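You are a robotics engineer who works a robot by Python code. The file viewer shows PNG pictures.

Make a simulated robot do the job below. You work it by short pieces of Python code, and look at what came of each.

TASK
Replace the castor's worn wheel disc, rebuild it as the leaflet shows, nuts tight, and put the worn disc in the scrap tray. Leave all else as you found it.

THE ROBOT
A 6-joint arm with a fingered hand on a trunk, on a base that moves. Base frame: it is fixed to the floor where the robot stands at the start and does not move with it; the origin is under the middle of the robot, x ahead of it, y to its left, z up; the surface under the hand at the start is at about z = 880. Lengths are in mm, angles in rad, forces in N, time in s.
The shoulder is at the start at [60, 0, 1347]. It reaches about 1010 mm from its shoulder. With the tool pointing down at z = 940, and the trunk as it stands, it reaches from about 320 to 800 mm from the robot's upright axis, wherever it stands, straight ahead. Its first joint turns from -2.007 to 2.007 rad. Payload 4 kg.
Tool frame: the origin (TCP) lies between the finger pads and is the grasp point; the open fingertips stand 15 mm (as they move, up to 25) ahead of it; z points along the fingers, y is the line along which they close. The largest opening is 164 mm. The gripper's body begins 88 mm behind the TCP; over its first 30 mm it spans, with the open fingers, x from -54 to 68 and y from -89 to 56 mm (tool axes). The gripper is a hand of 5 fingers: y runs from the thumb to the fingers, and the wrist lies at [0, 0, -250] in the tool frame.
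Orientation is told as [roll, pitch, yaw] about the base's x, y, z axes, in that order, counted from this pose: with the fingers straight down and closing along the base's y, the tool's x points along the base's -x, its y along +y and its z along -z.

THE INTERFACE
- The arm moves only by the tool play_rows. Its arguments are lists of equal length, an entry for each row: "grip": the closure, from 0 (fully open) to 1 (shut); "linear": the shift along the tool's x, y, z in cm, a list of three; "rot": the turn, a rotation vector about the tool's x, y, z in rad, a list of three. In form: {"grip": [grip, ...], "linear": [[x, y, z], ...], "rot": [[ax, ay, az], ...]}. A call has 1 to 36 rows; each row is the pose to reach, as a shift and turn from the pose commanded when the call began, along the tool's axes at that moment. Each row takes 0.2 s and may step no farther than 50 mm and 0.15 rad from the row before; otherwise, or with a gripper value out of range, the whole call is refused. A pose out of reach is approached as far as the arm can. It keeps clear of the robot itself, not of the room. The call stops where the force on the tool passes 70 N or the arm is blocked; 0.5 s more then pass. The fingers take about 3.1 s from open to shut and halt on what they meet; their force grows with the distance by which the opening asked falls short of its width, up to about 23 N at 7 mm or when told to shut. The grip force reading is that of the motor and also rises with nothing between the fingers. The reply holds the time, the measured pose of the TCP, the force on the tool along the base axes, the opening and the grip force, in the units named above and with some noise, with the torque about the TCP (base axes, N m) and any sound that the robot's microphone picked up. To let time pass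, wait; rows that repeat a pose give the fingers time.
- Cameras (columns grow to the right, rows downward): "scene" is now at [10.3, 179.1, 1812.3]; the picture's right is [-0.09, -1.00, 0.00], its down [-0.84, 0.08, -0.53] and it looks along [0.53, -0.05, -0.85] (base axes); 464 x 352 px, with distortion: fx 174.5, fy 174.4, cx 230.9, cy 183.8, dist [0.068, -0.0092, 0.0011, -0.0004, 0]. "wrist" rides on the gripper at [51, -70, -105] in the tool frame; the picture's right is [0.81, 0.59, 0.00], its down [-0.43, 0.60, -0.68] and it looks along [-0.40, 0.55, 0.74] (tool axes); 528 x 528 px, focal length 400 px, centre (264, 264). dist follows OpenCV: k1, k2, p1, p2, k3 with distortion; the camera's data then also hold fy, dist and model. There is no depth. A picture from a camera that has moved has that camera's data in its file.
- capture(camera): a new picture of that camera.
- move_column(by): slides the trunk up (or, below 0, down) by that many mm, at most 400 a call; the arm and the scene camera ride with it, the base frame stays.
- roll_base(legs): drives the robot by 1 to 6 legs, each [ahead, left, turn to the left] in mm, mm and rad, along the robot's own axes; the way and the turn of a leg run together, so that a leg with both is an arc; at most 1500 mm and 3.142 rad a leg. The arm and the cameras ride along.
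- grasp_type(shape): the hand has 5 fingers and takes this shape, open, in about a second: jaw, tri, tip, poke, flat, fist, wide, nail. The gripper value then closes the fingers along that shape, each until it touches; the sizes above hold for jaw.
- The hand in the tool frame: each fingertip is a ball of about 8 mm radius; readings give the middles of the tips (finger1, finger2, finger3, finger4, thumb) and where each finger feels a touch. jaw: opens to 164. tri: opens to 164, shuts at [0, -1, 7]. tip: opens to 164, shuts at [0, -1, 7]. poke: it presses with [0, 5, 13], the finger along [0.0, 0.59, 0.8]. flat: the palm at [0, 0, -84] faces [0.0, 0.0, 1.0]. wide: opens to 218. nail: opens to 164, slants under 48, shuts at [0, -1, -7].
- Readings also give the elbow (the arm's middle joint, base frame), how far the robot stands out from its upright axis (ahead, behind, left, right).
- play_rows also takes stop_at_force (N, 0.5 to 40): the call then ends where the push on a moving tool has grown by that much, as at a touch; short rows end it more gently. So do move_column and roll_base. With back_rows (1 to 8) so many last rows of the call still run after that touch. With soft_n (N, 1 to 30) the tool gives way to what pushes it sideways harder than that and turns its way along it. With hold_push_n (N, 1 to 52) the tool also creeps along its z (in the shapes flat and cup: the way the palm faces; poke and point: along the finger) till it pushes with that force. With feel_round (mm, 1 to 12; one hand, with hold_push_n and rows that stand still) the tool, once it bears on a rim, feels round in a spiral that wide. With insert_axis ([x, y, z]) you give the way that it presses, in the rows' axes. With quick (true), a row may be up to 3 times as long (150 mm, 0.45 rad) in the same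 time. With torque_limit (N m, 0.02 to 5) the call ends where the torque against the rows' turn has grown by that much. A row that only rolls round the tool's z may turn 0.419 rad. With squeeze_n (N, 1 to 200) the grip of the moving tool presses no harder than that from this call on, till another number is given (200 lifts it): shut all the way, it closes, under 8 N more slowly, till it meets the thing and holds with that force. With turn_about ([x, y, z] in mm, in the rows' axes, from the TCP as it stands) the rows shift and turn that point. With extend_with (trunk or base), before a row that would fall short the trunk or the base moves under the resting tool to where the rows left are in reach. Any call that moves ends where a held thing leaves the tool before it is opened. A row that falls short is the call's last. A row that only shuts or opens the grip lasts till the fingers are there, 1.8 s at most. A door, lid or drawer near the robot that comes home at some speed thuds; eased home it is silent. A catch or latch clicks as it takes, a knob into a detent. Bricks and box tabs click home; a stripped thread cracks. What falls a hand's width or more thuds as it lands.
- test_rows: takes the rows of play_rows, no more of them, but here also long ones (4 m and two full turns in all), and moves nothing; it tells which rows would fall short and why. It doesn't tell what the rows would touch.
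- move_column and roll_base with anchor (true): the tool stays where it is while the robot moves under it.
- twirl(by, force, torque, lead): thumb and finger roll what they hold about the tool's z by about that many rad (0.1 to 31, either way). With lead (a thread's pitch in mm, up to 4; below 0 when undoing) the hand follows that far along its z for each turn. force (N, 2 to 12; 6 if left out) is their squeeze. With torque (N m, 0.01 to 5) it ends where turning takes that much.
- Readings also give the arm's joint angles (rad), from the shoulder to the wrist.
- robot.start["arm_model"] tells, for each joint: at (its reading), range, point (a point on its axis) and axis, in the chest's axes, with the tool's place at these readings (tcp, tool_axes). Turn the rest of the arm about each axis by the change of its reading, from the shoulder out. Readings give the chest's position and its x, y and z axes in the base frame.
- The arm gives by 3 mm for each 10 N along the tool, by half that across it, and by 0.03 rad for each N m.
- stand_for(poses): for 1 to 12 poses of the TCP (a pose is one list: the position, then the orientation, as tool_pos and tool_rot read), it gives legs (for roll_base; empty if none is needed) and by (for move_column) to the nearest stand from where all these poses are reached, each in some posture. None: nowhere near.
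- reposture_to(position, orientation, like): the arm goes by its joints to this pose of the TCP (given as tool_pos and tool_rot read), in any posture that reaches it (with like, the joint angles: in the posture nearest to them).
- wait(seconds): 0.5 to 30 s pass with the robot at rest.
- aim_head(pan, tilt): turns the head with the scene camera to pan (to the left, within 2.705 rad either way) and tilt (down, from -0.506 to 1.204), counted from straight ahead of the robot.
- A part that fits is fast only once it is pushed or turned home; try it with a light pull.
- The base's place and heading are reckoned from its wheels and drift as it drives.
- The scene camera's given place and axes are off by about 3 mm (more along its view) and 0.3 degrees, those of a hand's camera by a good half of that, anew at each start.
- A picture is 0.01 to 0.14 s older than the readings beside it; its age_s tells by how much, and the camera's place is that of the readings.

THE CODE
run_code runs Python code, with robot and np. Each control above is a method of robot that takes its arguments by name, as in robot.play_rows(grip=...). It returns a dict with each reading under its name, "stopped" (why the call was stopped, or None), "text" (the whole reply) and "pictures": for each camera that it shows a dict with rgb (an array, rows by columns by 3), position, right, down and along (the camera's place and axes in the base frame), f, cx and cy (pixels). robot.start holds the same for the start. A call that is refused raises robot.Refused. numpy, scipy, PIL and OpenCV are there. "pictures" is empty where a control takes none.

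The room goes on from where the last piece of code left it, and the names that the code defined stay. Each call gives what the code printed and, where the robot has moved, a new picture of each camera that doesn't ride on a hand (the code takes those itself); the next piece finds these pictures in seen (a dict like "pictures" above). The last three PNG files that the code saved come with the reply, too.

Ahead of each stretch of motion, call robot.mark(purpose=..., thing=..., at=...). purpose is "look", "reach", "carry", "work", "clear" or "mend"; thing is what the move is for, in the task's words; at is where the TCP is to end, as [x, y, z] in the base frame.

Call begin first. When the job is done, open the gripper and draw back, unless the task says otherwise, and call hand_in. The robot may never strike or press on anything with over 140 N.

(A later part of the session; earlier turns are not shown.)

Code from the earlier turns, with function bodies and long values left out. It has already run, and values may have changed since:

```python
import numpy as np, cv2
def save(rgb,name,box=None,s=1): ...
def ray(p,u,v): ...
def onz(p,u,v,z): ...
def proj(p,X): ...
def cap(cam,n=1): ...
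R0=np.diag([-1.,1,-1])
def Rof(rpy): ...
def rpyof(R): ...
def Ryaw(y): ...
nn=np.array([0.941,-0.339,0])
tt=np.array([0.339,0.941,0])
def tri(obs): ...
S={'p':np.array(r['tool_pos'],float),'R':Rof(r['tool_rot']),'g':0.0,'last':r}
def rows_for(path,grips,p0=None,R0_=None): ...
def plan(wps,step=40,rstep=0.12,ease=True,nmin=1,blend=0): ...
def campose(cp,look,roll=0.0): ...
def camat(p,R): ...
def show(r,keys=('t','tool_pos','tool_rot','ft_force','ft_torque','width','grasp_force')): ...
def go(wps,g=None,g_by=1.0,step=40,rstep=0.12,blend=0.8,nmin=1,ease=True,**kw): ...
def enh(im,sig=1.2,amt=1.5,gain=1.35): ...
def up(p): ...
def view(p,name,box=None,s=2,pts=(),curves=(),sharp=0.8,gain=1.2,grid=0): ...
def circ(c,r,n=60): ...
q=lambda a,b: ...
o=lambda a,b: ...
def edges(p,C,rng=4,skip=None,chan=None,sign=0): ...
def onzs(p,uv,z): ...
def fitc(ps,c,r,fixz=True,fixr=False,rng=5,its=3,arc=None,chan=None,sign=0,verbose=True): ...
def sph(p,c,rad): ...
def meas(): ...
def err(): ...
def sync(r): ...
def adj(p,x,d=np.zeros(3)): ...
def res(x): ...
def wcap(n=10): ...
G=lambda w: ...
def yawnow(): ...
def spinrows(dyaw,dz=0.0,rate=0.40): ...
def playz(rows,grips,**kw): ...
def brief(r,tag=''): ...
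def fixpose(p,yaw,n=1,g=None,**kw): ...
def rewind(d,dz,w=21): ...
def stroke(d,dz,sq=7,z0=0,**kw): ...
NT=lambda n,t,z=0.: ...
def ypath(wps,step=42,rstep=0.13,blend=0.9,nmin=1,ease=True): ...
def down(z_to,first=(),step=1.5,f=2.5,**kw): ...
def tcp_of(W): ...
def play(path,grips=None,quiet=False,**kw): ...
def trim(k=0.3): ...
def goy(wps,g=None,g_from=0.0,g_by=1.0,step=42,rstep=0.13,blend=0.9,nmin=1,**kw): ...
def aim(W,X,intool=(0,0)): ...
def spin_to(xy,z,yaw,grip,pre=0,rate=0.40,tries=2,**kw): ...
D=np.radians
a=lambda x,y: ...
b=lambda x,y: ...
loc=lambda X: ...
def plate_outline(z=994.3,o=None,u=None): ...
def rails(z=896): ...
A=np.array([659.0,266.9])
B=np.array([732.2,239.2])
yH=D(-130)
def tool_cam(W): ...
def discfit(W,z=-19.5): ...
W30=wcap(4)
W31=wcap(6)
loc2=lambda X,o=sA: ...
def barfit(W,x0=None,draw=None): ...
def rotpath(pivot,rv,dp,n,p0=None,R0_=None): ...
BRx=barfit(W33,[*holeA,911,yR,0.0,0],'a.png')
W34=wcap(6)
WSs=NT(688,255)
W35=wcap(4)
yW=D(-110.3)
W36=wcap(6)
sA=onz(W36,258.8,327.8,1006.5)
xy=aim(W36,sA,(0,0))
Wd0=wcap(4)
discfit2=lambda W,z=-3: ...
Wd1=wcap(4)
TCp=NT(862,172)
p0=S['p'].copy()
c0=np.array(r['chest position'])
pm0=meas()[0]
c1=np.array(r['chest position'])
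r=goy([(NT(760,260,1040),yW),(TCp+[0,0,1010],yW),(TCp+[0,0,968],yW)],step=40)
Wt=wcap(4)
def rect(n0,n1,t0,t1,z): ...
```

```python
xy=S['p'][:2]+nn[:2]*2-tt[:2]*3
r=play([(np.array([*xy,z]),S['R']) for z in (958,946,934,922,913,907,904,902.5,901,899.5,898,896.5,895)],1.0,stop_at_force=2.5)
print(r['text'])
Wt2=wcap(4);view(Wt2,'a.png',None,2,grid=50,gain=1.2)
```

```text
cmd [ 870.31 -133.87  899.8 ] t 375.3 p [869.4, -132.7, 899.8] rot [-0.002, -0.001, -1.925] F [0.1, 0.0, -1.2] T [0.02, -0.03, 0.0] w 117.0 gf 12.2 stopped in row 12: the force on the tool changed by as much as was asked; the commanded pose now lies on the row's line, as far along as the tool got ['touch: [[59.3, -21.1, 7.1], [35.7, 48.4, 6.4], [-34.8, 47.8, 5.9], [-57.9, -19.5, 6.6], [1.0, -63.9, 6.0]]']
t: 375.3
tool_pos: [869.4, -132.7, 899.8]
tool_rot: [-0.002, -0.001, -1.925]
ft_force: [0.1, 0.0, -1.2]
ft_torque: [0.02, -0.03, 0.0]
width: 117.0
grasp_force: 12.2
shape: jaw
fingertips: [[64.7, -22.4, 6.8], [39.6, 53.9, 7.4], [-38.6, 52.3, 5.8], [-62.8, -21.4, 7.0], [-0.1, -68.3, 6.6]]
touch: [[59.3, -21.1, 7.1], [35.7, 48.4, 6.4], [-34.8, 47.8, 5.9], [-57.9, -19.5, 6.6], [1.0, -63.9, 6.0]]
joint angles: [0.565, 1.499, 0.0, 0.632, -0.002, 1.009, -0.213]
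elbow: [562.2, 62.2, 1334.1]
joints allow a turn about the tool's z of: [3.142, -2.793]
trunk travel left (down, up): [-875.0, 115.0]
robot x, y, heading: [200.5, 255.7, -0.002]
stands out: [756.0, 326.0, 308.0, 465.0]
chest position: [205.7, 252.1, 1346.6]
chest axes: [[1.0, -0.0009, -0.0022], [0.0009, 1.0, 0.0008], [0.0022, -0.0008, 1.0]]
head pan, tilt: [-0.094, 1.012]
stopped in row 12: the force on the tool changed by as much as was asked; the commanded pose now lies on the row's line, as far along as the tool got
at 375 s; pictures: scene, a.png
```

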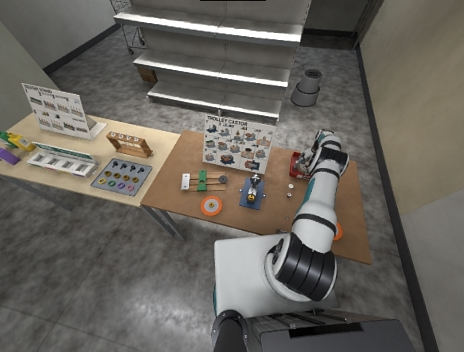

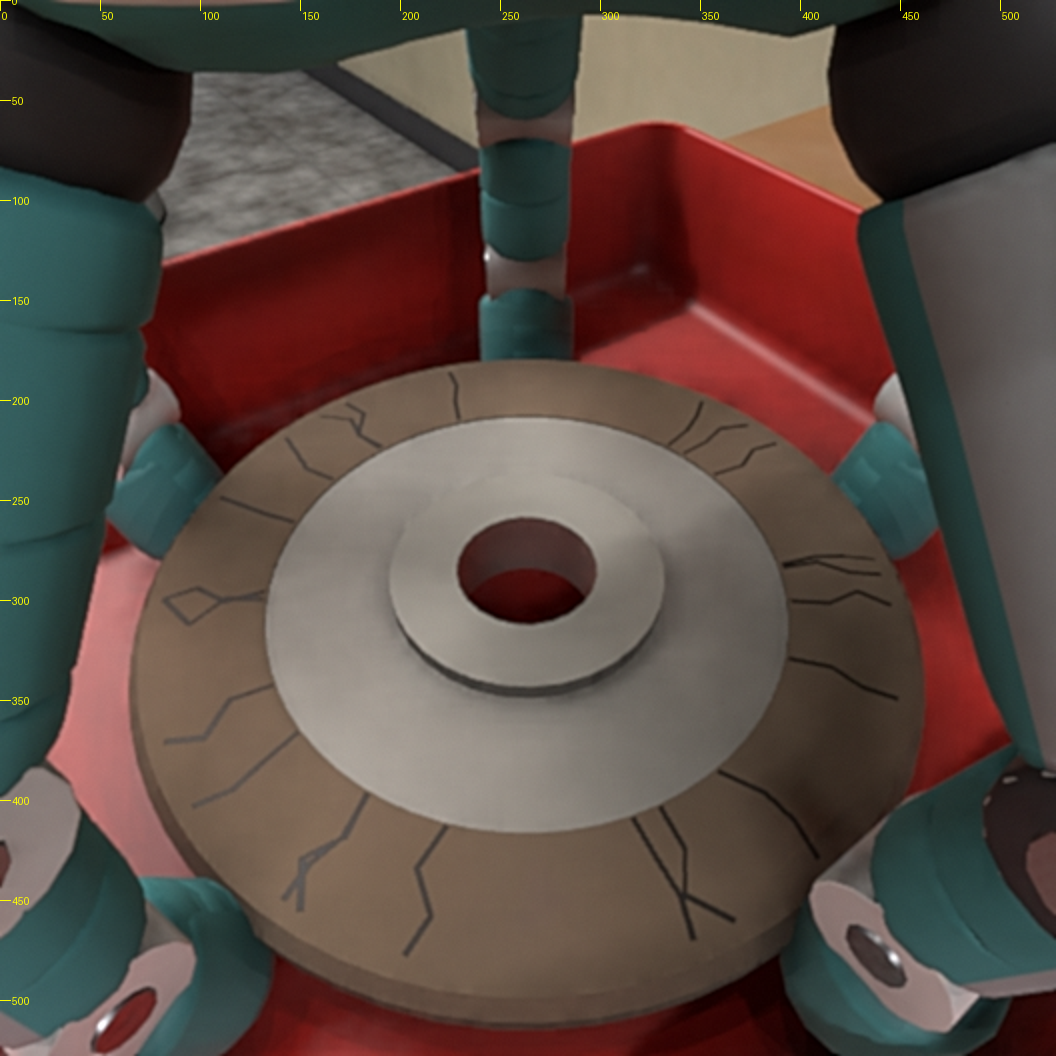

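```python
ND,_=fitc([W31],[465,-118,891],42.9,rng=8,chan=(1,0,-1),sign=1,fixr=True);ND2,_=fitc([W30],[465,-118,891],42.9,rng=8,chan=(1,0,-1),sign=1,fixr=True)
ND=(ND+ND2)/2
robot.mark(purpose='clear',thing='worn wheel disc',at=[870,-134,965])
r=playz([(0,0),(-0.6,0),(-2.2,0),(-4.5,0),(-6.5,0)],[G(131)]*5);brief(r)
Wt3=wcap(4);view(Wt3,'a.png',None,1.6,grid=50,gain=1.2)
robot.mark(purpose='reach',thing='new wheel disc',at=[ND[0],ND[1],940])
p0=S['p'].copy()
path=ypath([(p0+[-40,0,18],yW),(np.array([ND[0]+50,ND[1],982.]),yW),(np.array([ND[0],ND[1],975.]),yW),(np.array([ND[0],ND[1],940.]),yW)],step=46)
r=play(path,G(146))
W37=wcap(6);c,rr=fitc([W37],ND,42.9,fixz=False,fixr=True,rng=12,chan=(1,0,-1),sign=1,its=4);print(tcp_of(W37)[0])
view(W37,'b.png',None,2,grid=50,gain=1.1,curves=[circ(c,42.9),circ(c+[0,0,3],11)])
```

```text
circle [ 469.02 -120.15  891.  ] r 42.90 n 120 inl 34 med 1.25
circle [ 466.11 -122.6   891.  ] r 42.90 n 92 inl 38 med 0.61
 t 377.6 p [869.9, -133.9, 964.5] rot [0.0, -0.001, -1.925] F [-0.2, 0.0, -0.5] T [0.03, 0.01, 0.01] w 132.5 gf 0.0  []
cmd [ 467.56 -121.38  940.  ] t 380.2 p [465.6, -119.7, 939.7] rot [0.0, -0.001, -1.925] F [0.3, -0.4, -0.2] T [0.03, -0.03, 0.02] w 146.0 gf 0.1  []
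circle [ 463.52 -123.74  889.11] r 42.90 n 120 inl 120 med 0.05
[ 465.58 -121.19  938.83]
at 380 s; pictures: scene, a.png, b.png
```

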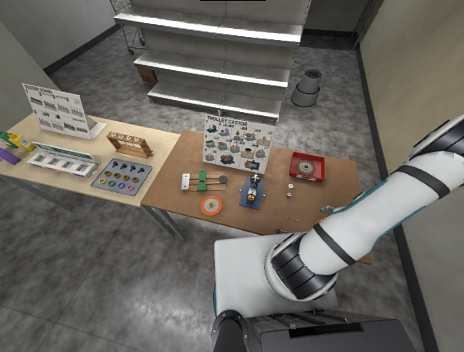

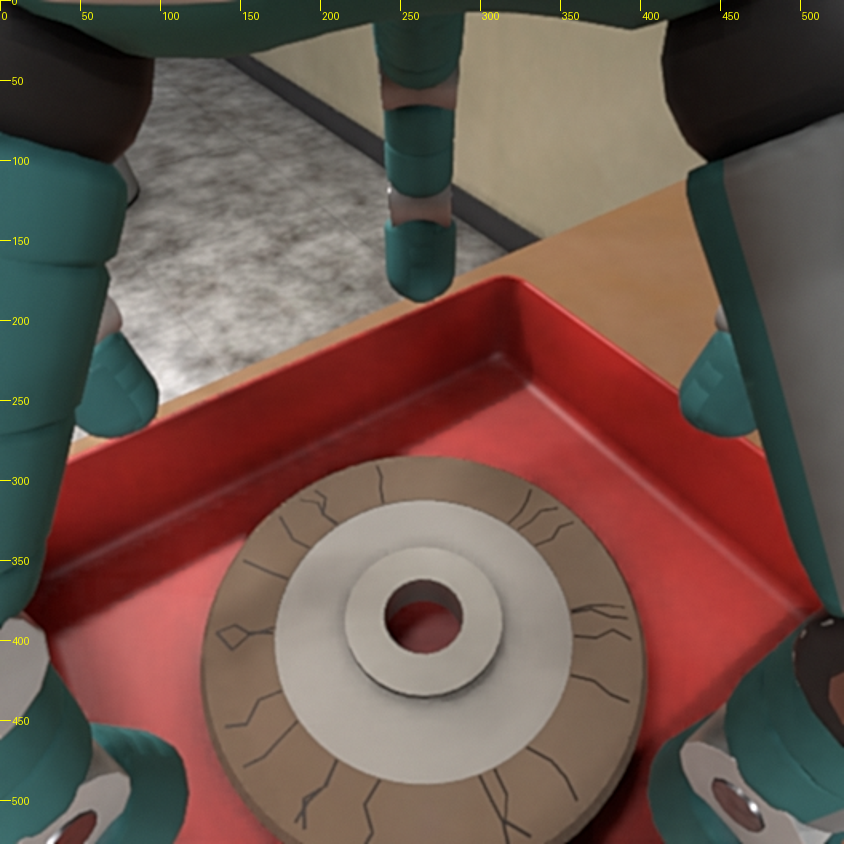

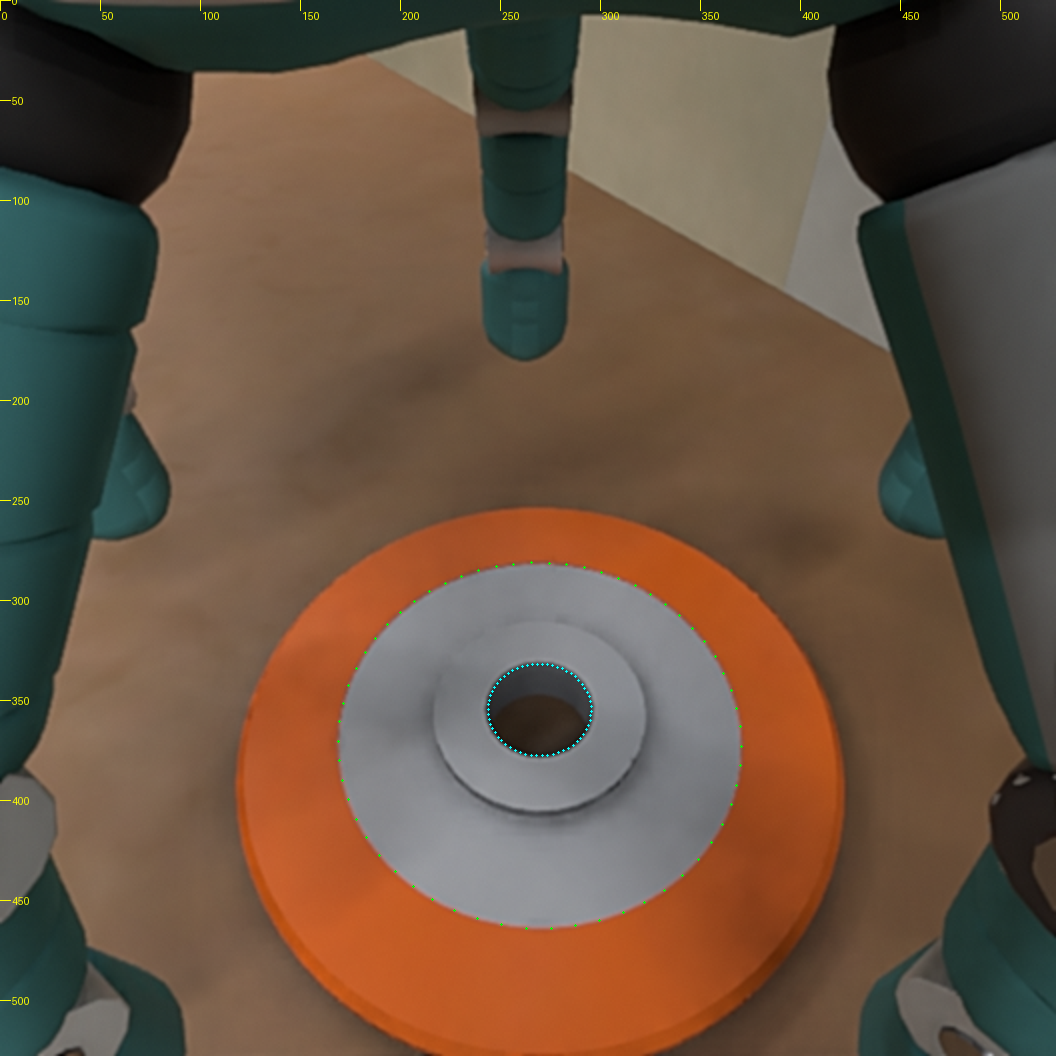

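```python
xy=aim(W37,c,(0,-0.5));print(xy)
r=play([(np.array([*xy,z]),S['R']) for z in (930,916,906,901,899,897.7,896.4,895.1,893.8)],G(146),stop_at_force=2)
r=playz([(-0.04,0)]*3,[1.0]*3,squeeze_n=12);brief(r);print(r['fingertips'])
robot.mark(purpose='carry',thing='new wheel disc',at=[A[0],A[1],1040])
r=play([(S['p']+[0,0,dz],S['R']) for dz in (3,9,18,30)],1.0)
Wn0=wcap(4);cn,_=discfit(Wn0,-3);view(Wn0,'a.png',None,2,grid=50,gain=1.1)
```

```text
[ 465.97 -124.09]
cmd [ 465.97 -124.09  893.8 ] t 383.2 p [462.7, -123.6, 894.7] rot [-0.002, -0.002, -1.925] F [-0.1, 0.6, 0.5] T [0.01, 0.0, -0.01] w 146.0 gf 0.1  []
 t 385.3 p [462.9, -123.8, 894.8] rot [0.0, -0.002, -1.925] F [1.3, 0.3, 1.6] T [-0.01, -0.02, 0.0] w 117.2 gf 11.9  ['touch: [[61.4, -20.0, 6.9], [36.8, 49.0, 6.6], [-35.7, 48.7, 6.8], [-59.3, -19.3, 7.4], [1.2, -63.2, 7.0]]']
[[65.0, -22.2, 6.1], [39.1, 53.8, 6.7], [-38.7, 50.9, 6.1], [-62.4, -20.9, 6.9], [-0.4, -68.1, 7.3]]
cmd [ 465.97 -124.09  924.2 ] t 386.7 p [463.4, -122.9, 925.7] rot [-0.002, -0.002, -1.925] F [0.3, 0.5, -1.4] T [-0.01, -0.01, 0.01] w 116.8 gf 11.7  ['touch: [[60.6, -19.7, 5.8], [37.0, 48.6, 5.3], [-34.9, 48.4, 6.3], [-58.1, -19.0, 7.3], [1.2, -62.9, 6.6]]']
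circle [-0.71 -1.17 -4.35] r 42.90 n 120 inl 120 med 0.06
at 387 s; pictures: scene, a.png
```

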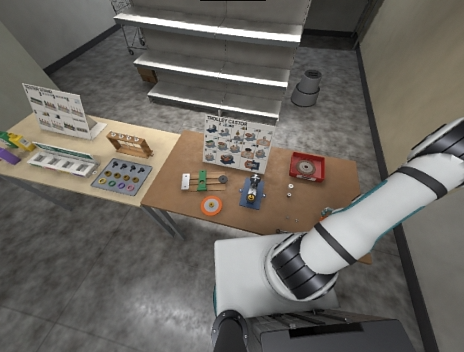

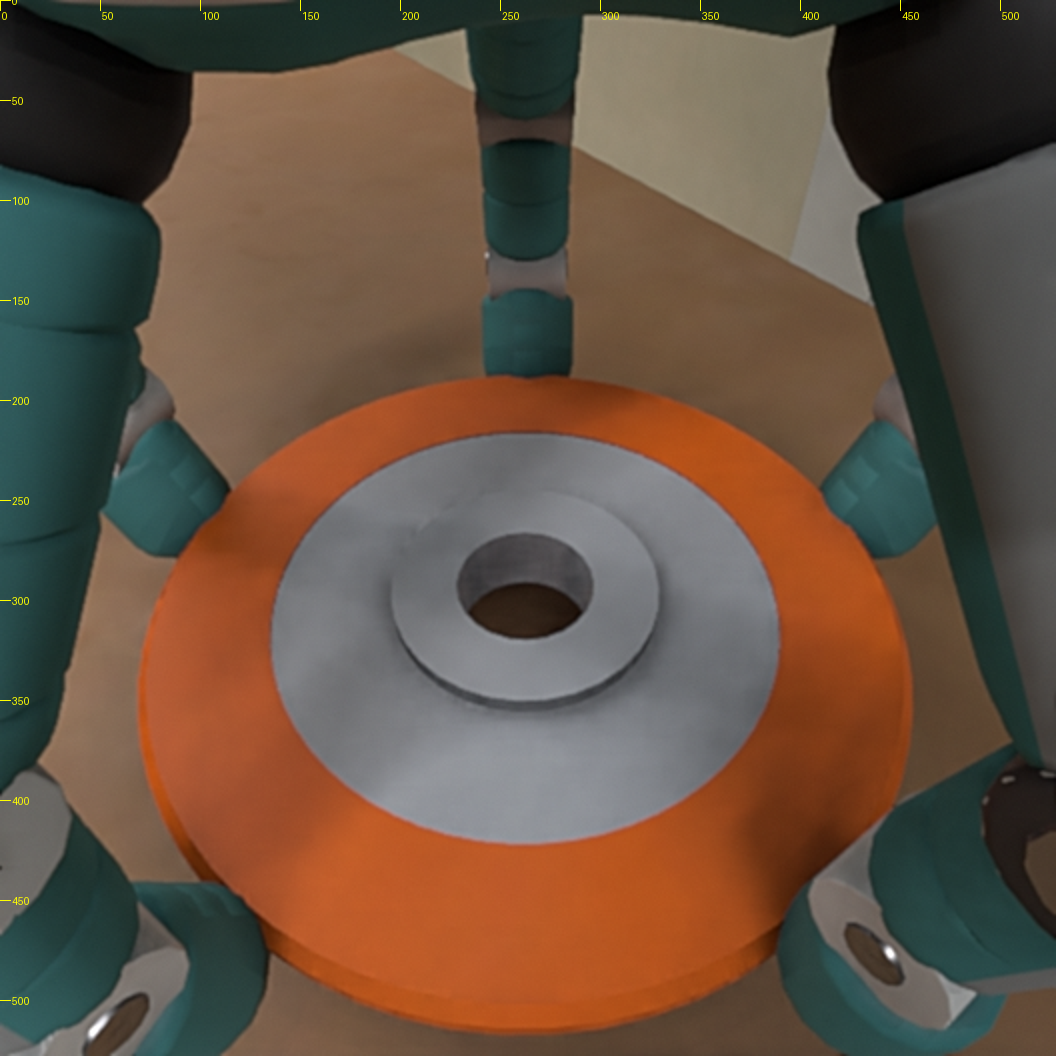

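```python
def inhand(c):
    """offset in base axes of a point given in the upright tool frame"""
    return S['R']@R0@np.array(c,float)
p0=S['p'].copy();off=inhand(cn)[:2];xy=A-off+[0.7,0.5];print(off,xy)
r=goy([(p0+[15,25,75],yW),(np.array([590,120,1045.]),yW),(np.array([*xy,1048.]),yW),(np.array([*xy,1030.]),yW)],step=44)
assert not r['stopped']
r=play([(np.array([*xy,z]),S['R']) for z in (1022,1012,1002,992,982,974,969)],1.0,stop_at_force=3)
Wn1=wcap(6);cn,_=discfit(Wn1,-4);print(tcp_of(Wn1)[0])
view(Wn1,'a.png',(200,130,330,360),5,grid=10,gain=1.2,pts=[[*A,1006.5],[*A,947]],curves=[circ([*A,947],11)])
view(Wd1,'b.png',(200,130,330,360),5,grid=10,gain=1.2,pts=[[*A,1006.5],[*A,947]],curves=[circ([*A,947],11)]);print(tcp_of(Wd1)[0])
```

```text
[-0.85  1.07] [660.55 266.33]
cmd [ 660.55  266.33 1030.  ] t 390.4 p [658.7, 267.5, 1028.7] rot [0.0, -0.004, -1.925] F [-0.5, -0.5, -1.4] T [0.01, -0.03, -0.03] w 116.7 gf 11.9  ['touch: [[59.4, -20.1, 7.5], [37.5, 49.2, 5.8], [-35.6, 49.0, 6.3], [-58.3, -18.7, 6.8], [1.1, -63.6, 6.5]]']
cmd [660.55 266.33 969.  ] t 393.2 p [657.9, 266.5, 968.4] rot [-0.002, -0.004, -1.925] F [1.4, -0.1, -0.8] T [0.02, -0.03, 0.02] w 116.8 gf 11.9  ['touch: [[60.0, -20.3, 7.4], [37.2, 49.3, 6.3], [-35.2, 48.0, 6.2], [-58.3, -20.0, 7.5], [1.2, -63.7, 6.7]]']
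circle [-0.86 -1.1  -4.36] r 42.90 n 115 inl 115 med 0.02
[657.96 264.66 968.14]
[658.06 267.65 971.78]
at 393 s; pictures: scene, a.png, b.png
```

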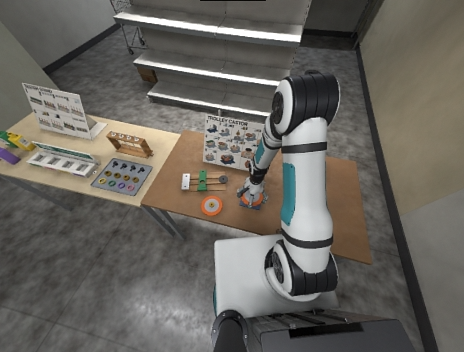

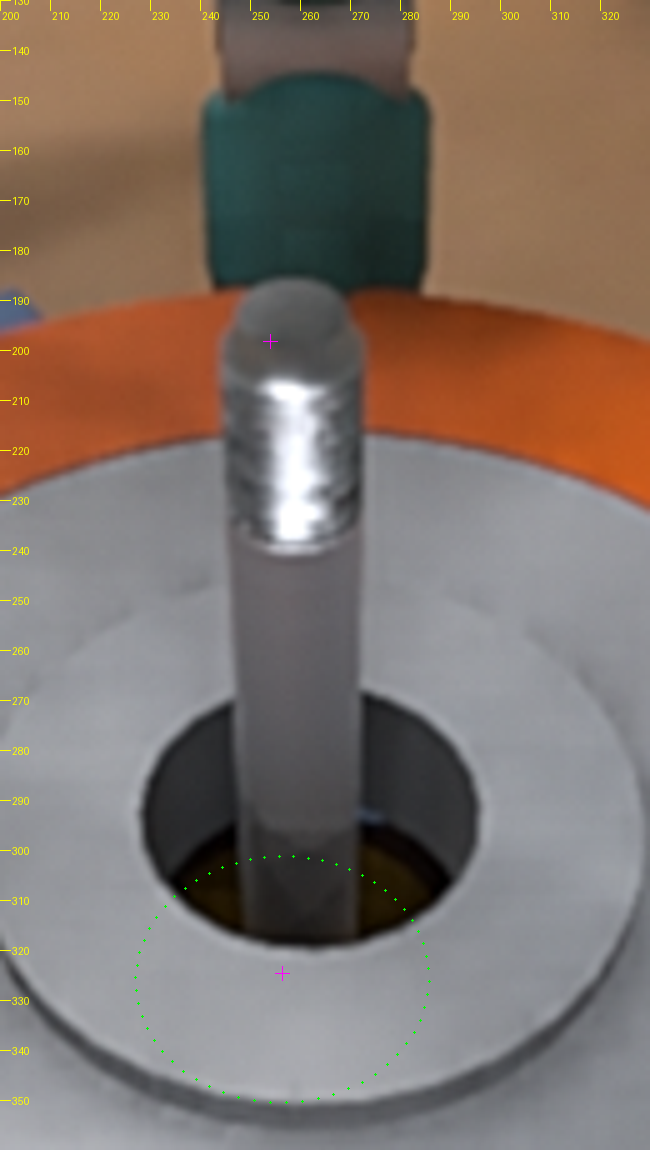

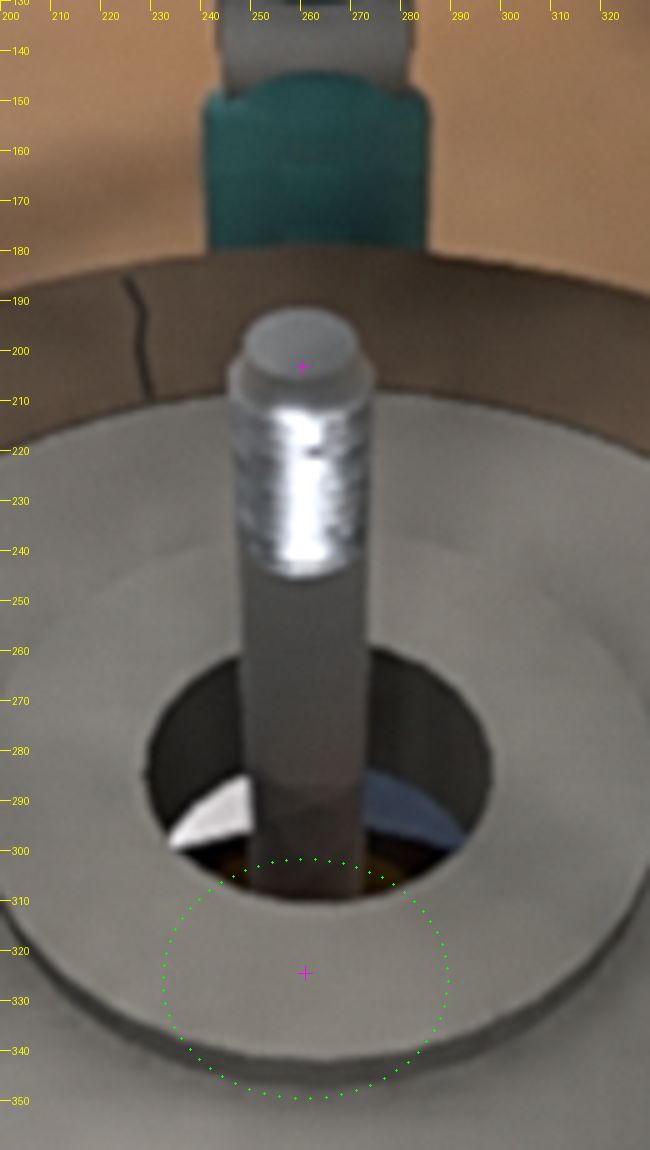

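```python
pt,Rt=tcp_of(Wn1);dc=pt+Rt@R0@cn;print('disc centre',dc)
for dz in (-1,0,1):
    print(dz,'stud',onz(Wn1,258.3,192.0,1006.5+dz)[:2]-dc[:2])
pt1,Rt1=tcp_of(Wd1);cw,_=discfit2(Wd1);dw=pt1+Rt1@R0@cw;print('worn',onz(Wd1,260.3,198.3,1006.5)[:2]-dw[:2])
pt0,Rt0=tcp_of(Wd0);cw,_=discfit2(Wd0);dw=pt0+Rt0@R0@cw;print('worn0',pt0,onz(Wd0,260.3,109.0,1006.5)[:2]-dw[:2])
st=onz(Wn1,258.3,192.0,1006.5)
view(Wn1,'a.png',(222,260,302,325),14,grid=5,gain=4,curves=[circ([*st[:2],947],11,120),circ(dc+[0,0,3],11.25,120),circ(dc+[0,0,-11],11.25,120)])
view(Wd0,'b.png',(222,90,302,325),5,grid=10,gain=1.5,pts=[[*A,1006.5],[*A,947]])
```

```text
disc centre [657.21 265.83 963.78]
-1 stud [ 3.14 -2.92]
0 stud [ 2.39 -1.84]
1 stud [ 1.64 -0.76]
circle [-0.13 -1.07 -0.46] r 42.90 n 119 inl 115 med 0.07
worn [ 3.29 -3.05]
circle [-0.12 -0.93 -0.36] r 42.90 n 114 inl 114 med 0.11
worn0 [658.17 264.81 944.69] [ 1.89 -1.34]
at 393 s; pictures: a.png, b.png
```

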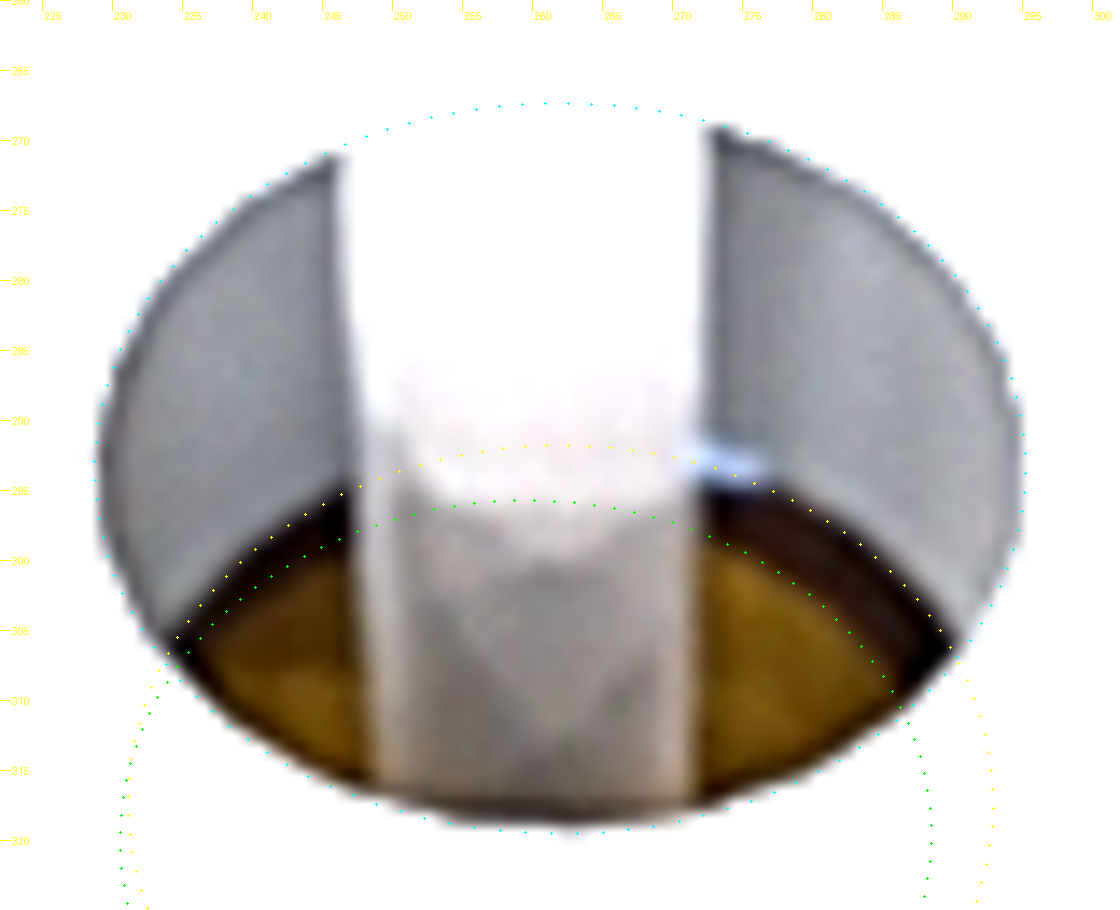

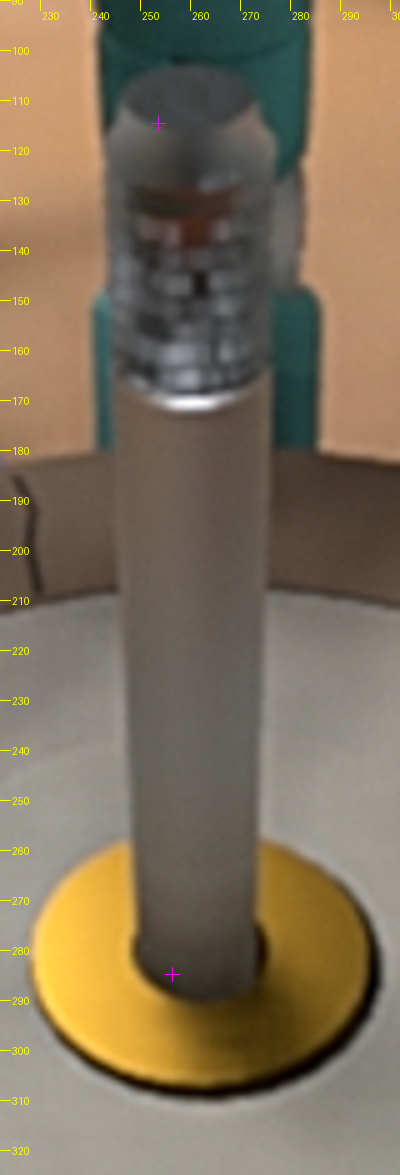

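```python
xy=S['p'][:2]+[1.8,-0.96]
robot.mark(purpose='carry',thing='new wheel disc',at=[xy[0],xy[1],949])
r=play([(np.array([*xy,z]),S['R']) for z in (968,966.5,965,963.5,962,960,957.5,955,952.5,950.5,949,947.5,946)],1.0,stop_at_force=3.5)
Wn2=wcap(6);cn,_=discfit(Wn2,-4);pt,Rt=tcp_of(Wn2);print(pt,pt+Rt@R0@cn)
view(Wn2,'a.png',(200,90,330,360),4.5,grid=10,gain=1.3,pts=[[*A,1007.3],[*A,947]])
```

```text
cmd [662.35 265.37 951.  ] t 396.1 p [660.6, 265.2, 951.0] rot [-0.002, -0.004, -1.925] F [0.5, 0.1, -0.6] T [0.02, 0.01, -0.01] w 116.8 gf 11.8 stopped in row 12: the force on the tool changed by as much as was asked; the commanded pose now lies on the row's line, as far along as the tool got ['touch: [[60.8, -20.5, 7.4], [37.2, 49.6, 5.4], [-34.0, 48.0, 5.7], [-58.0, -20.0, 6.5], [1.1, -63.7, 7.2]]']
circle [-0.87 -1.08 -4.32] r 42.90 n 115 inl 115 med 0.03
[661.32 264.05 950.83] [660.59 265.22 946.5 ]
at 396 s; pictures: scene, a.png
```

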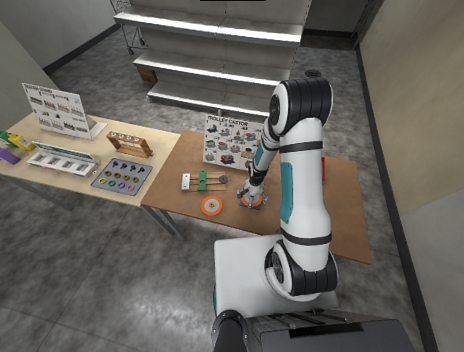

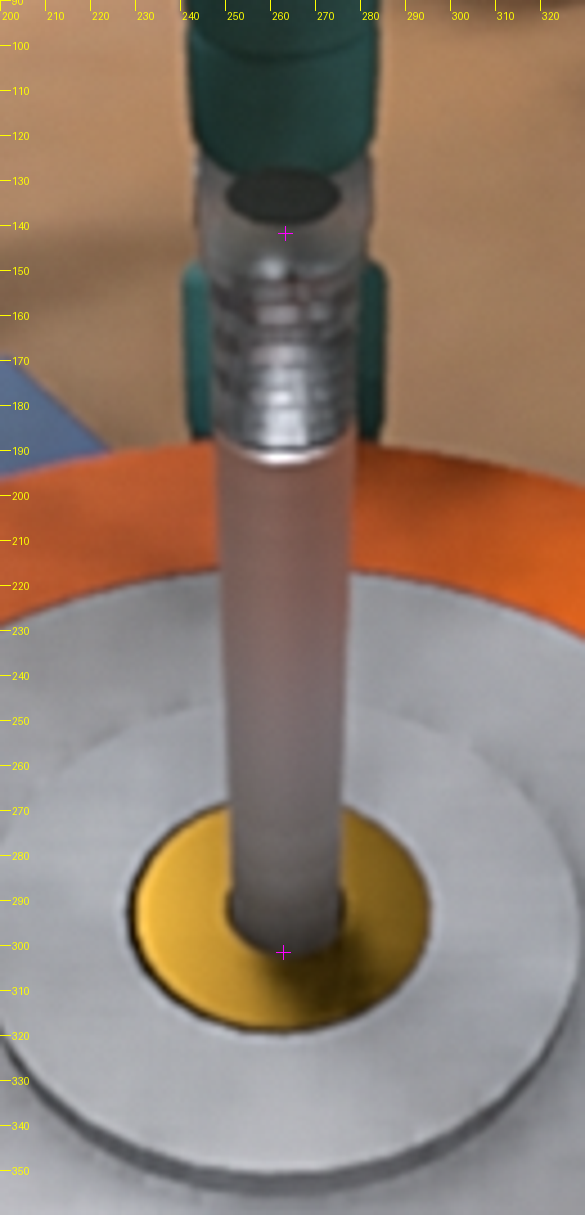

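```python
robot.mark(purpose='clear',thing='new wheel disc',at=[662,265,1035])
r=play([(S['p']+[0,0,dz],S['R']) for dz in (0,8,28,52,74,86)],G(150))
W38=wcap(6);sA=onz(W38,*proj(W38,[*A,1006.5])[0],1006.5)
c,rr=fitc([W38],[*A,944.4],42.9,fixz=False,fixr=True,rng=10,chan=(1,0,-1),sign=1,its=4);print(tcp_of(W38)[0])
view(W38,'a.png',None,2,grid=50,gain=1.1,pts=[[*A,1006.5],[*B,1006.5]])
WSc,_=fitc([W35],[*WSs[:2],896],14.3,rng=6,chan=(0,0,1),sign=-1,arc=[(60,180),(-180,-60)],fixr=True)
robot.mark(purpose='reach',thing='white spacer',at=[WSc[0],WSc[1],928])
r=robot.grasp_type(shape='tip');S['g']=0;S['last']=r
p0=S['p'].copy()
path=ypath([(p0+NT(15,-45,8),yW-0.05),(NT(660,300,1035),yH),(np.array([*WSc[:2],985]),yH),(np.array([*WSc[:2],928]),yH)],step=36)
r=play(path,G(42))
W39=wcap(6);c,rr=fitc([W39],[*WSc[:2],896],14.3,rng=10,its=4,chan=(0,0,1),sign=-1,arc=[(60,180),(-180,-60)],fixr=True);print(tcp_of(W39)[0])
view(W39,'b.png',(150,220,400,450),4,grid=20,gain=1.1,curves=[circ(c,14.3),circ(c,4.4,20)])
```

```text
cmd [ 662.35  265.37 1037.  ] t 398.9 p [660.9, 266.7, 1036.8] rot [0.0, -0.004, -1.925] F [0.6, -0.5, 0.3] T [0.01, 0.0, 0.02] w 150.5 gf 0.1  []
circle [658.88 265.4  944.27] r 42.90 n 120 inl 120 med 0.04
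[ 661.27  263.79 1036.51]
circle [735.65   5.11 896.  ] r 14.30 n 80 inl 80 med 0.04
cmd [735.65   5.11 928.  ] t 403.2 p [734.1, 6.9, 928.3] rot [0.0, -0.002, -2.271] F [0.2, 0.1, -0.3] T [-0.03, -0.01, 0.0] w 41.8 gf 0.1  []
circle [734.26   5.88 896.  ] r 14.30 n 80 inl 80 med 0.07
[733.28   5.37 926.78]
at 403 s; pictures: scene, a.png, b.png
```

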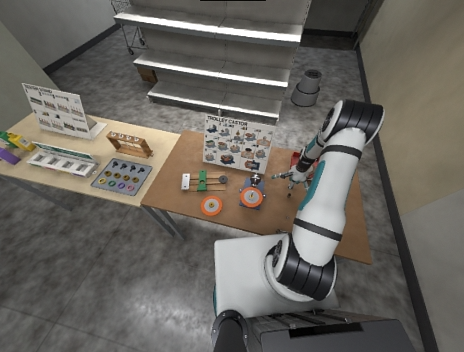

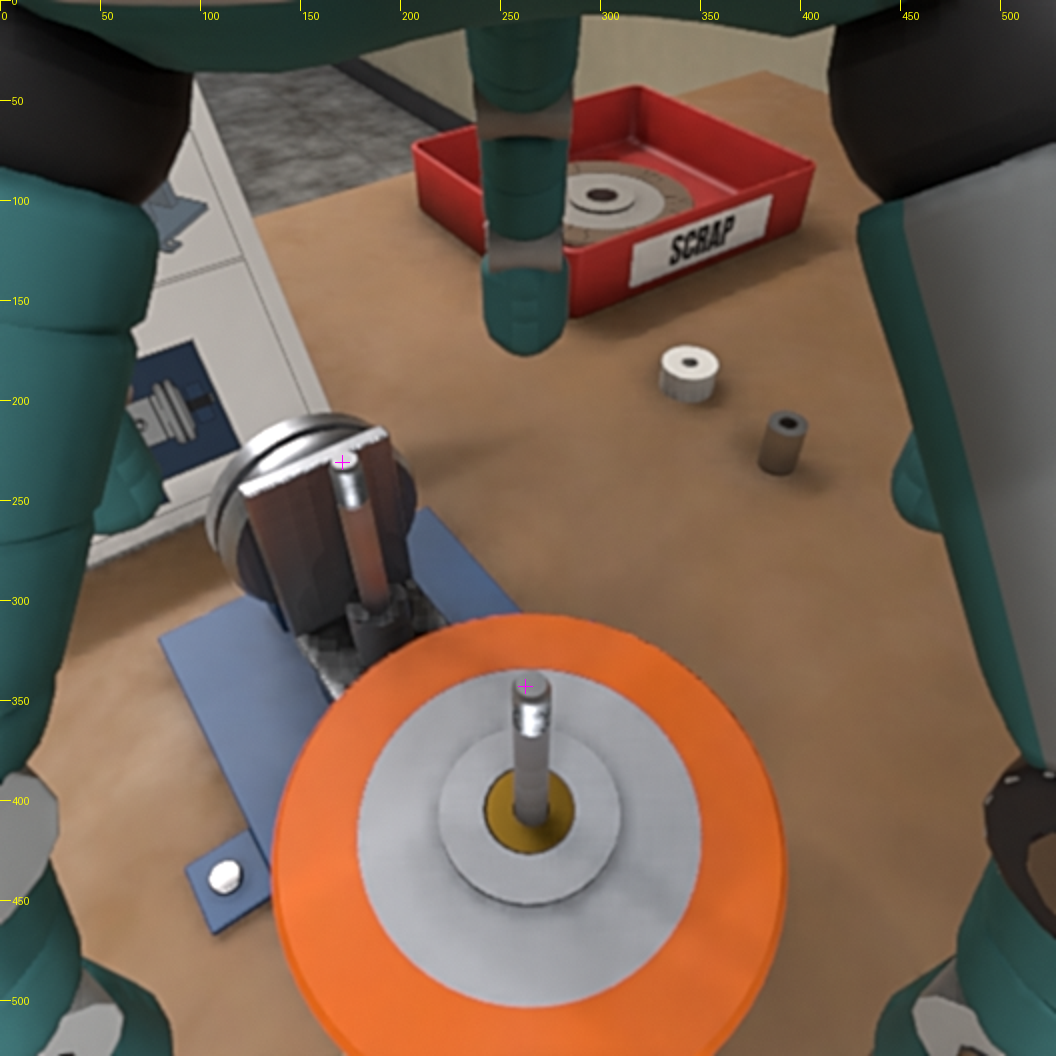

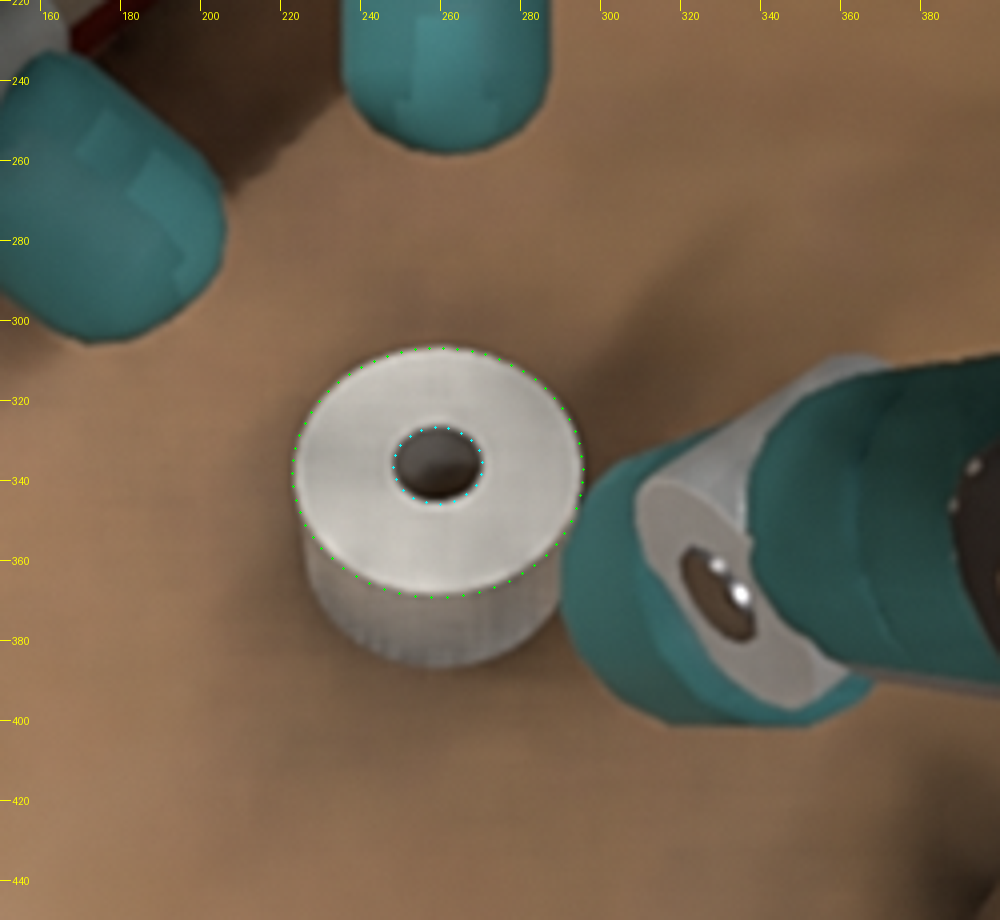

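```python
def conc(W,cen,z0,r0,**kw):
    """radius and height of a circle that is concentric with a known axis"""
    best=[]
    for z in (z0-2,z0+2):
        c,rr=fitc([W],[*cen[:2],z],r0,verbose=False,**kw);d=W['along'][:2]/np.linalg.norm(W['along'][:2]);best.append((z,(c[:2]-cen[:2])@d,rr))
    (z1,e1,r1),(z2,e2,r2)=best;s=e1/(e1-e2);return z1+s*(z2-z1),r1+s*(r2-r1)
kwS=dict(rng=4,chan=(1,1,1),sign=-1,arc=[(60,160),(-160,-60)])
cd,_=fitc([W34],[*A,944.4],42.9,fixz=False,fixr=True,rng=6,chan=(0,0,1),sign=-1,its=4);z_,rS=conc(W34,cd,cd[2]+19.3,14.3,**kwS);print('spacer',z_-cd[2],rS)
xy=aim(W39,c,(0,0));print(xy)
r=play([(np.array([*xy,z]),S['R']) for z in (920,910,903,900,898.3)],G(42),stop_at_force=2.5)
r=playz([(0,0)]*2,[1.0]*2,squeeze_n=9);brief(r)
robot.mark(purpose='carry',thing='white spacer',at=[A[0],A[1],1032])
p0=S['p'].copy()
r=goy([(p0+[0,0,85],yH),(NT(650,310,1040),yH),(np.array([A[0]+0.8,A[1]-0.5,1045.]),yH),(np.array([A[0]+0.8,A[1]-0.5,1032.]),yH)],step=36)
Ww2=wcap(6);pt,Rt=tcp_of(Ww2)
cd,_=fitc([Ww2],[*A,944.4],42.9,fixz=False,fixr=True,rng=10,chan=(1,0,-1),sign=1,its=4)
cs,_=fitc([Ww2],pt+[0,0,-2],rS,fixz=False,fixr=True,rng=8,chan=(1,1,1),sign=-1,its=4);print('offset',cd[:2]-cs[:2],'spacer rel',Rt.T@(cs-pt))
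view(Ww2,'a.png',(160,230,370,510),4,grid=20,gain=1.1,curves=[circ(cs,rS),circ(cd,42.9),circ([*cd[:2],cd[2]+62.3],3.2,16)])
```

```text
circle [658.79 267.19 942.41] r 42.90 n 97 inl 97 med 0.07
spacer 18.373967606056226 14.59956481742597
[736.62   5.62]
cmd [736.62   5.62 898.3 ] t 405.0 p [736.1, 6.6, 898.8] rot [0.0, -0.002, -2.271] F [0.6, 0.3, -0.1] T [0.0, -0.06, 0.0] w 41.8 gf 0.1  []
 t 406.5 p [736.0, 6.7, 898.7] rot [0.0, -0.002, -2.271] F [0.0, 0.9, -0.1] T [-0.05, -0.02, 0.02] w 22.8 gf 9.2  ['touch: [-, [7.6, 10.6, 5.8], [-7.7, 12.6, 6.5], -, [0.7, -13.4, 5.9]]']
cmd [ 659.8  266.4 1032. ] t 410.0 p [658.6, 267.4, 1032.6] rot [0.0, -0.004, -2.271] F [0.4, -0.1, -0.7] T [-0.01, 0.01, 0.0] w 22.8 gf 8.6  ['touch: [-, [8.0, 11.0, 5.8], [-7.5, 12.3, 6.2], -, [0.0, -13.2, 6.8]]']
circle [659.49 265.5  944.96] r 42.90 n 90 inl 89 med 0.05
circle [ 658.91  262.87 1027.01] r 14.60 n 92 inl 86 med 0.08
offset [0.58 2.64] spacer rel [-1.62  2.11  4.99]
at 410 s; pictures: scene, a.png
```

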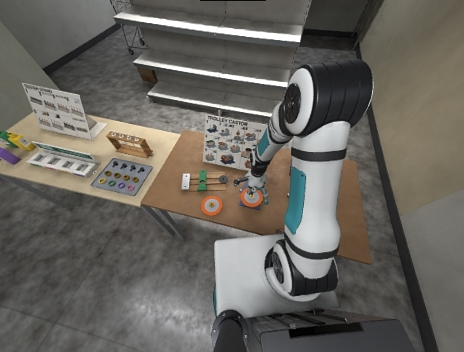

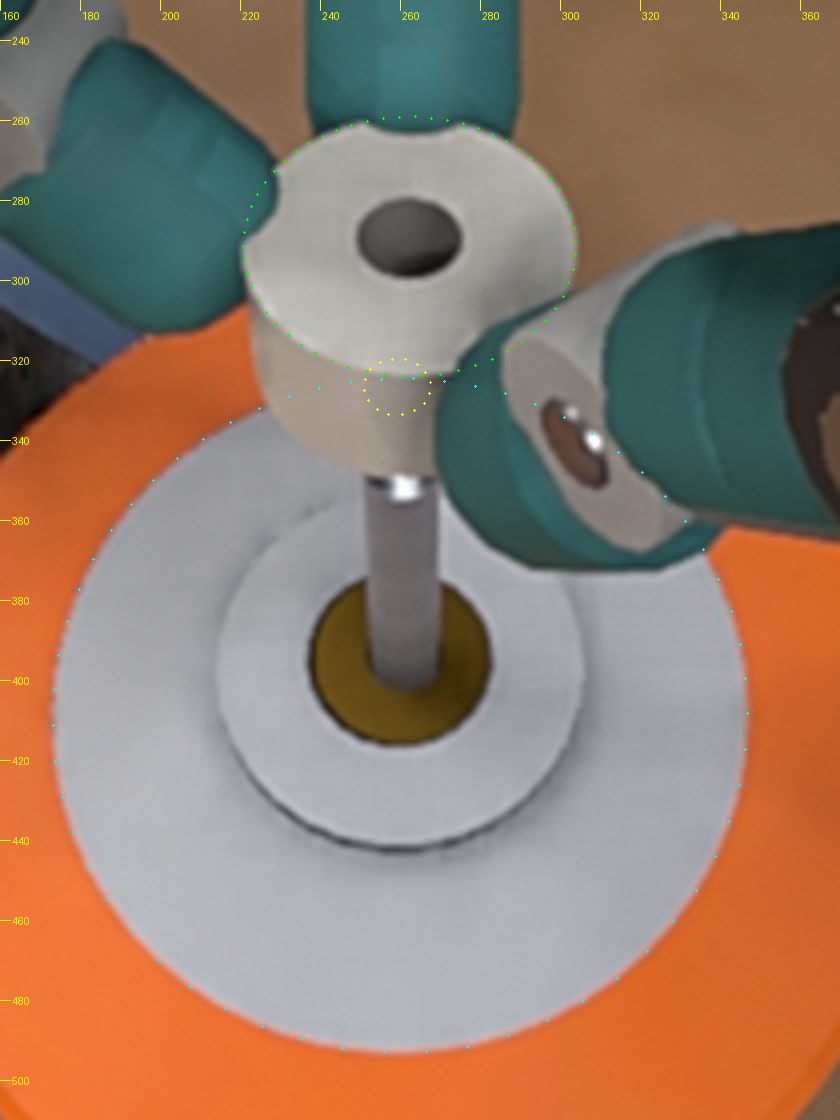

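```python
xy=S['p'][:2]+[0.55,0.65]
robot.mark(purpose='carry',thing='white spacer',at=[xy[0],xy[1],966])
zs=(1030,1028,1026.5,1025,1023.5,1022,1019,1015,1010,1003,995,987,980,974,970,968,966.5,965,963.5,962)
r=play([(np.array([*xy,z]),S['R']) for z in zs],1.0,stop_at_force=3.5)
Ww3=wcap(4);pt,Rt=tcp_of(Ww3);cs,_=fitc([Ww3],pt+[0,0,-2],14.3,fixz=False,fixr=True,rng=8,chan=(1,1,1),sign=-1,its=4)
cd,_=fitc([Ww3],[*A,944.4],42.9,fixz=False,fixr=True,rng=10,chan=(1,0,-1),sign=1,its=4);print(cs-cd)
view(Ww3,'a.png',(130,130,400,450),3.5,grid=20,gain=1.1)
```

```text
cmd [660.35 267.05 967.9 ] t 414.7 p [659.2, 267.4, 967.9] rot [0.0, -0.004, -2.271] F [0.1, -0.3, 0.9] T [0.01, -0.01, 0.0] w 23.3 gf 8.3 stopped in row 19: the force on the tool changed by as much as was asked; the commanded pose now lies on the row's line, as far along as the tool got ['touch: [-, [7.8, 11.4, 6.0], [-6.9, 12.4, 6.1], -, [0.4, -12.4, 5.1]]']
circle [659.28 266.13 964.49] r 14.30 n 89 inl 83 med 0.04
circle [660.55 264.97 944.61] r 42.90 n 87 inl 82 med 0.05
[-1.27  1.17 19.88]
at 415 s; pictures: scene, a.png
```

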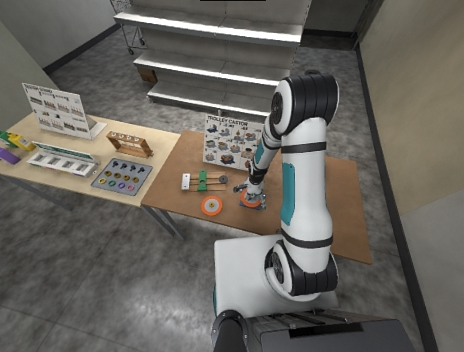

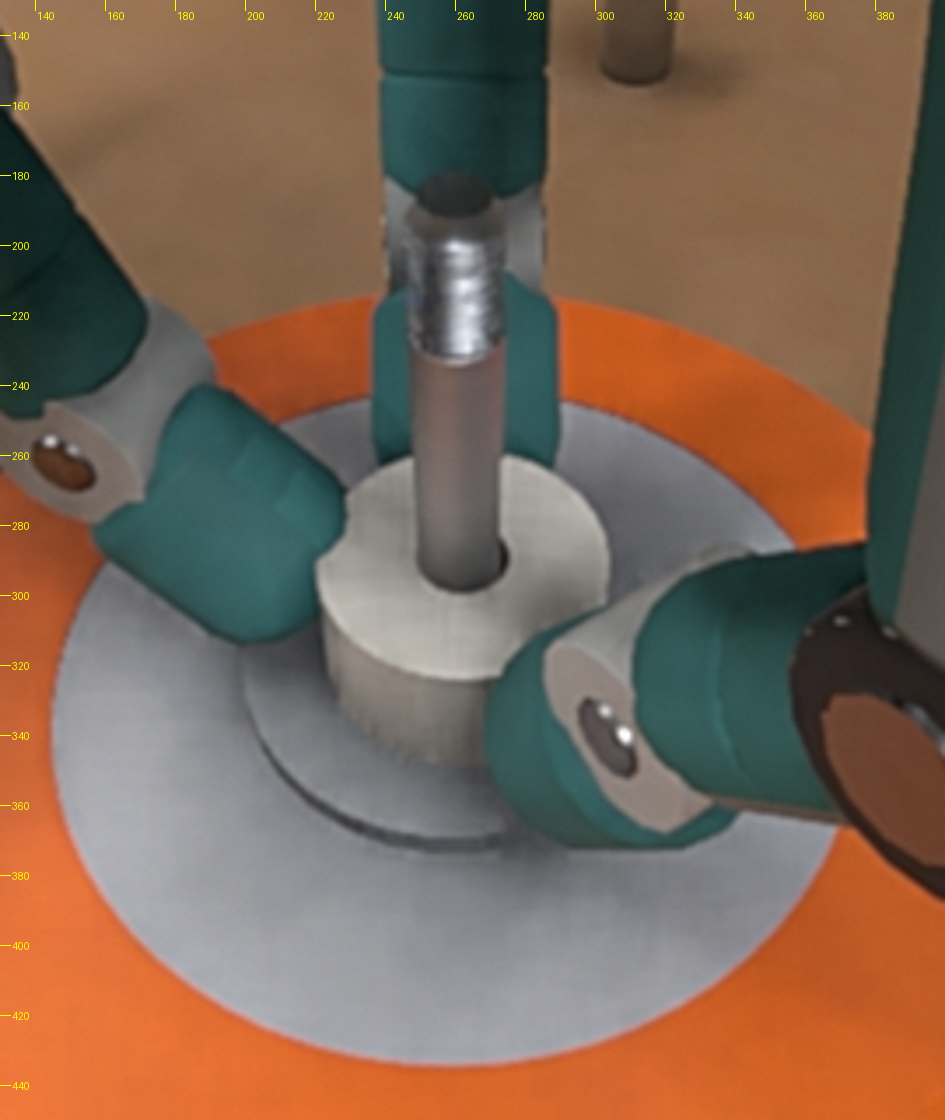

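```python
robot.mark(purpose='clear',thing='white spacer',at=[660,267,1030])
r=play([(S['p']+[0,0,dz],S['R']) for dz in (0,8,28,50,64)],G(44))
W40=wcap(6);cd,_=fitc([W40],[*A,944.4],42.9,fixz=False,fixr=True,rng=10,chan=(1,0,-1),sign=1,its=4)
cs,_=fitc([W40],[*A,963.5],14.3,fixz=False,fixr=True,rng=6,chan=(1,1,1),sign=-1,its=4,arc=[(-180,-20),(20,180)]);print(cs-cd)
view(W40,'a.png',(130,250,400,510),3.5,grid=20,gain=1.1)
def bargrip(x,along=6):
    u=np.array([np.cos(x[3]),np.sin(x[3])]);w=np.array([-u[1],u[0]]);return x[:2]+u*along-w*2.6,x[3]-np.pi+D(7)
g_,yK2=bargrip(BRx)
robot.mark(purpose='reach',thing='green brake',at=[g_[0],g_[1],945])
p0=S['p'].copy()
path=ypath([(p0+[10,35,18],yH-0.1),(np.array([760,450,1035.]),yK2+0.2),(np.array([*g_,990.]),yK2),(np.array([*g_,945.]),yK2)])
r=play(path,[S['g']]*2+[G(64)]*(len(path)-2))
W41=wcap(6);xb=barfit(W41,[*BRx[:2],911,BRx[3],0,0],'b.png');print(tcp_of(W41)[0])
```

```text
cmd [ 660.35  267.05 1031.9 ] t 417.2 p [657.5, 267.4, 1031.4] rot [0.0, -0.004, -2.271] F [0.5, 1.2, -0.1] T [0.01, 0.01, -0.01] w 45.3 gf 0.1  []
circle [659.91 267.05 945.01] r 42.90 n 103 inl 97 med 0.04
circle [658.64 268.18 965.32] r 14.30 n 103 inl 98 med 0.06
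[-1.27  1.13 20.32]
cmd [813.64 541.23 945.  ] t 419.7 p [811.9, 542.8, 942.8] rot [0.001, -0.004, -3.075] F [-0.2, 0.4, -0.2] T [0.01, 0.04, -0.02] w 65.3 gf 0.1  []
bar [806.85 543.68 909.45] yaw,pitch,roll deg [-2.99 -0.77 -0.44] n 171 inl 162
[810.54 540.74 940.82]
at 420 s; pictures: scene, a.png, b.png
```

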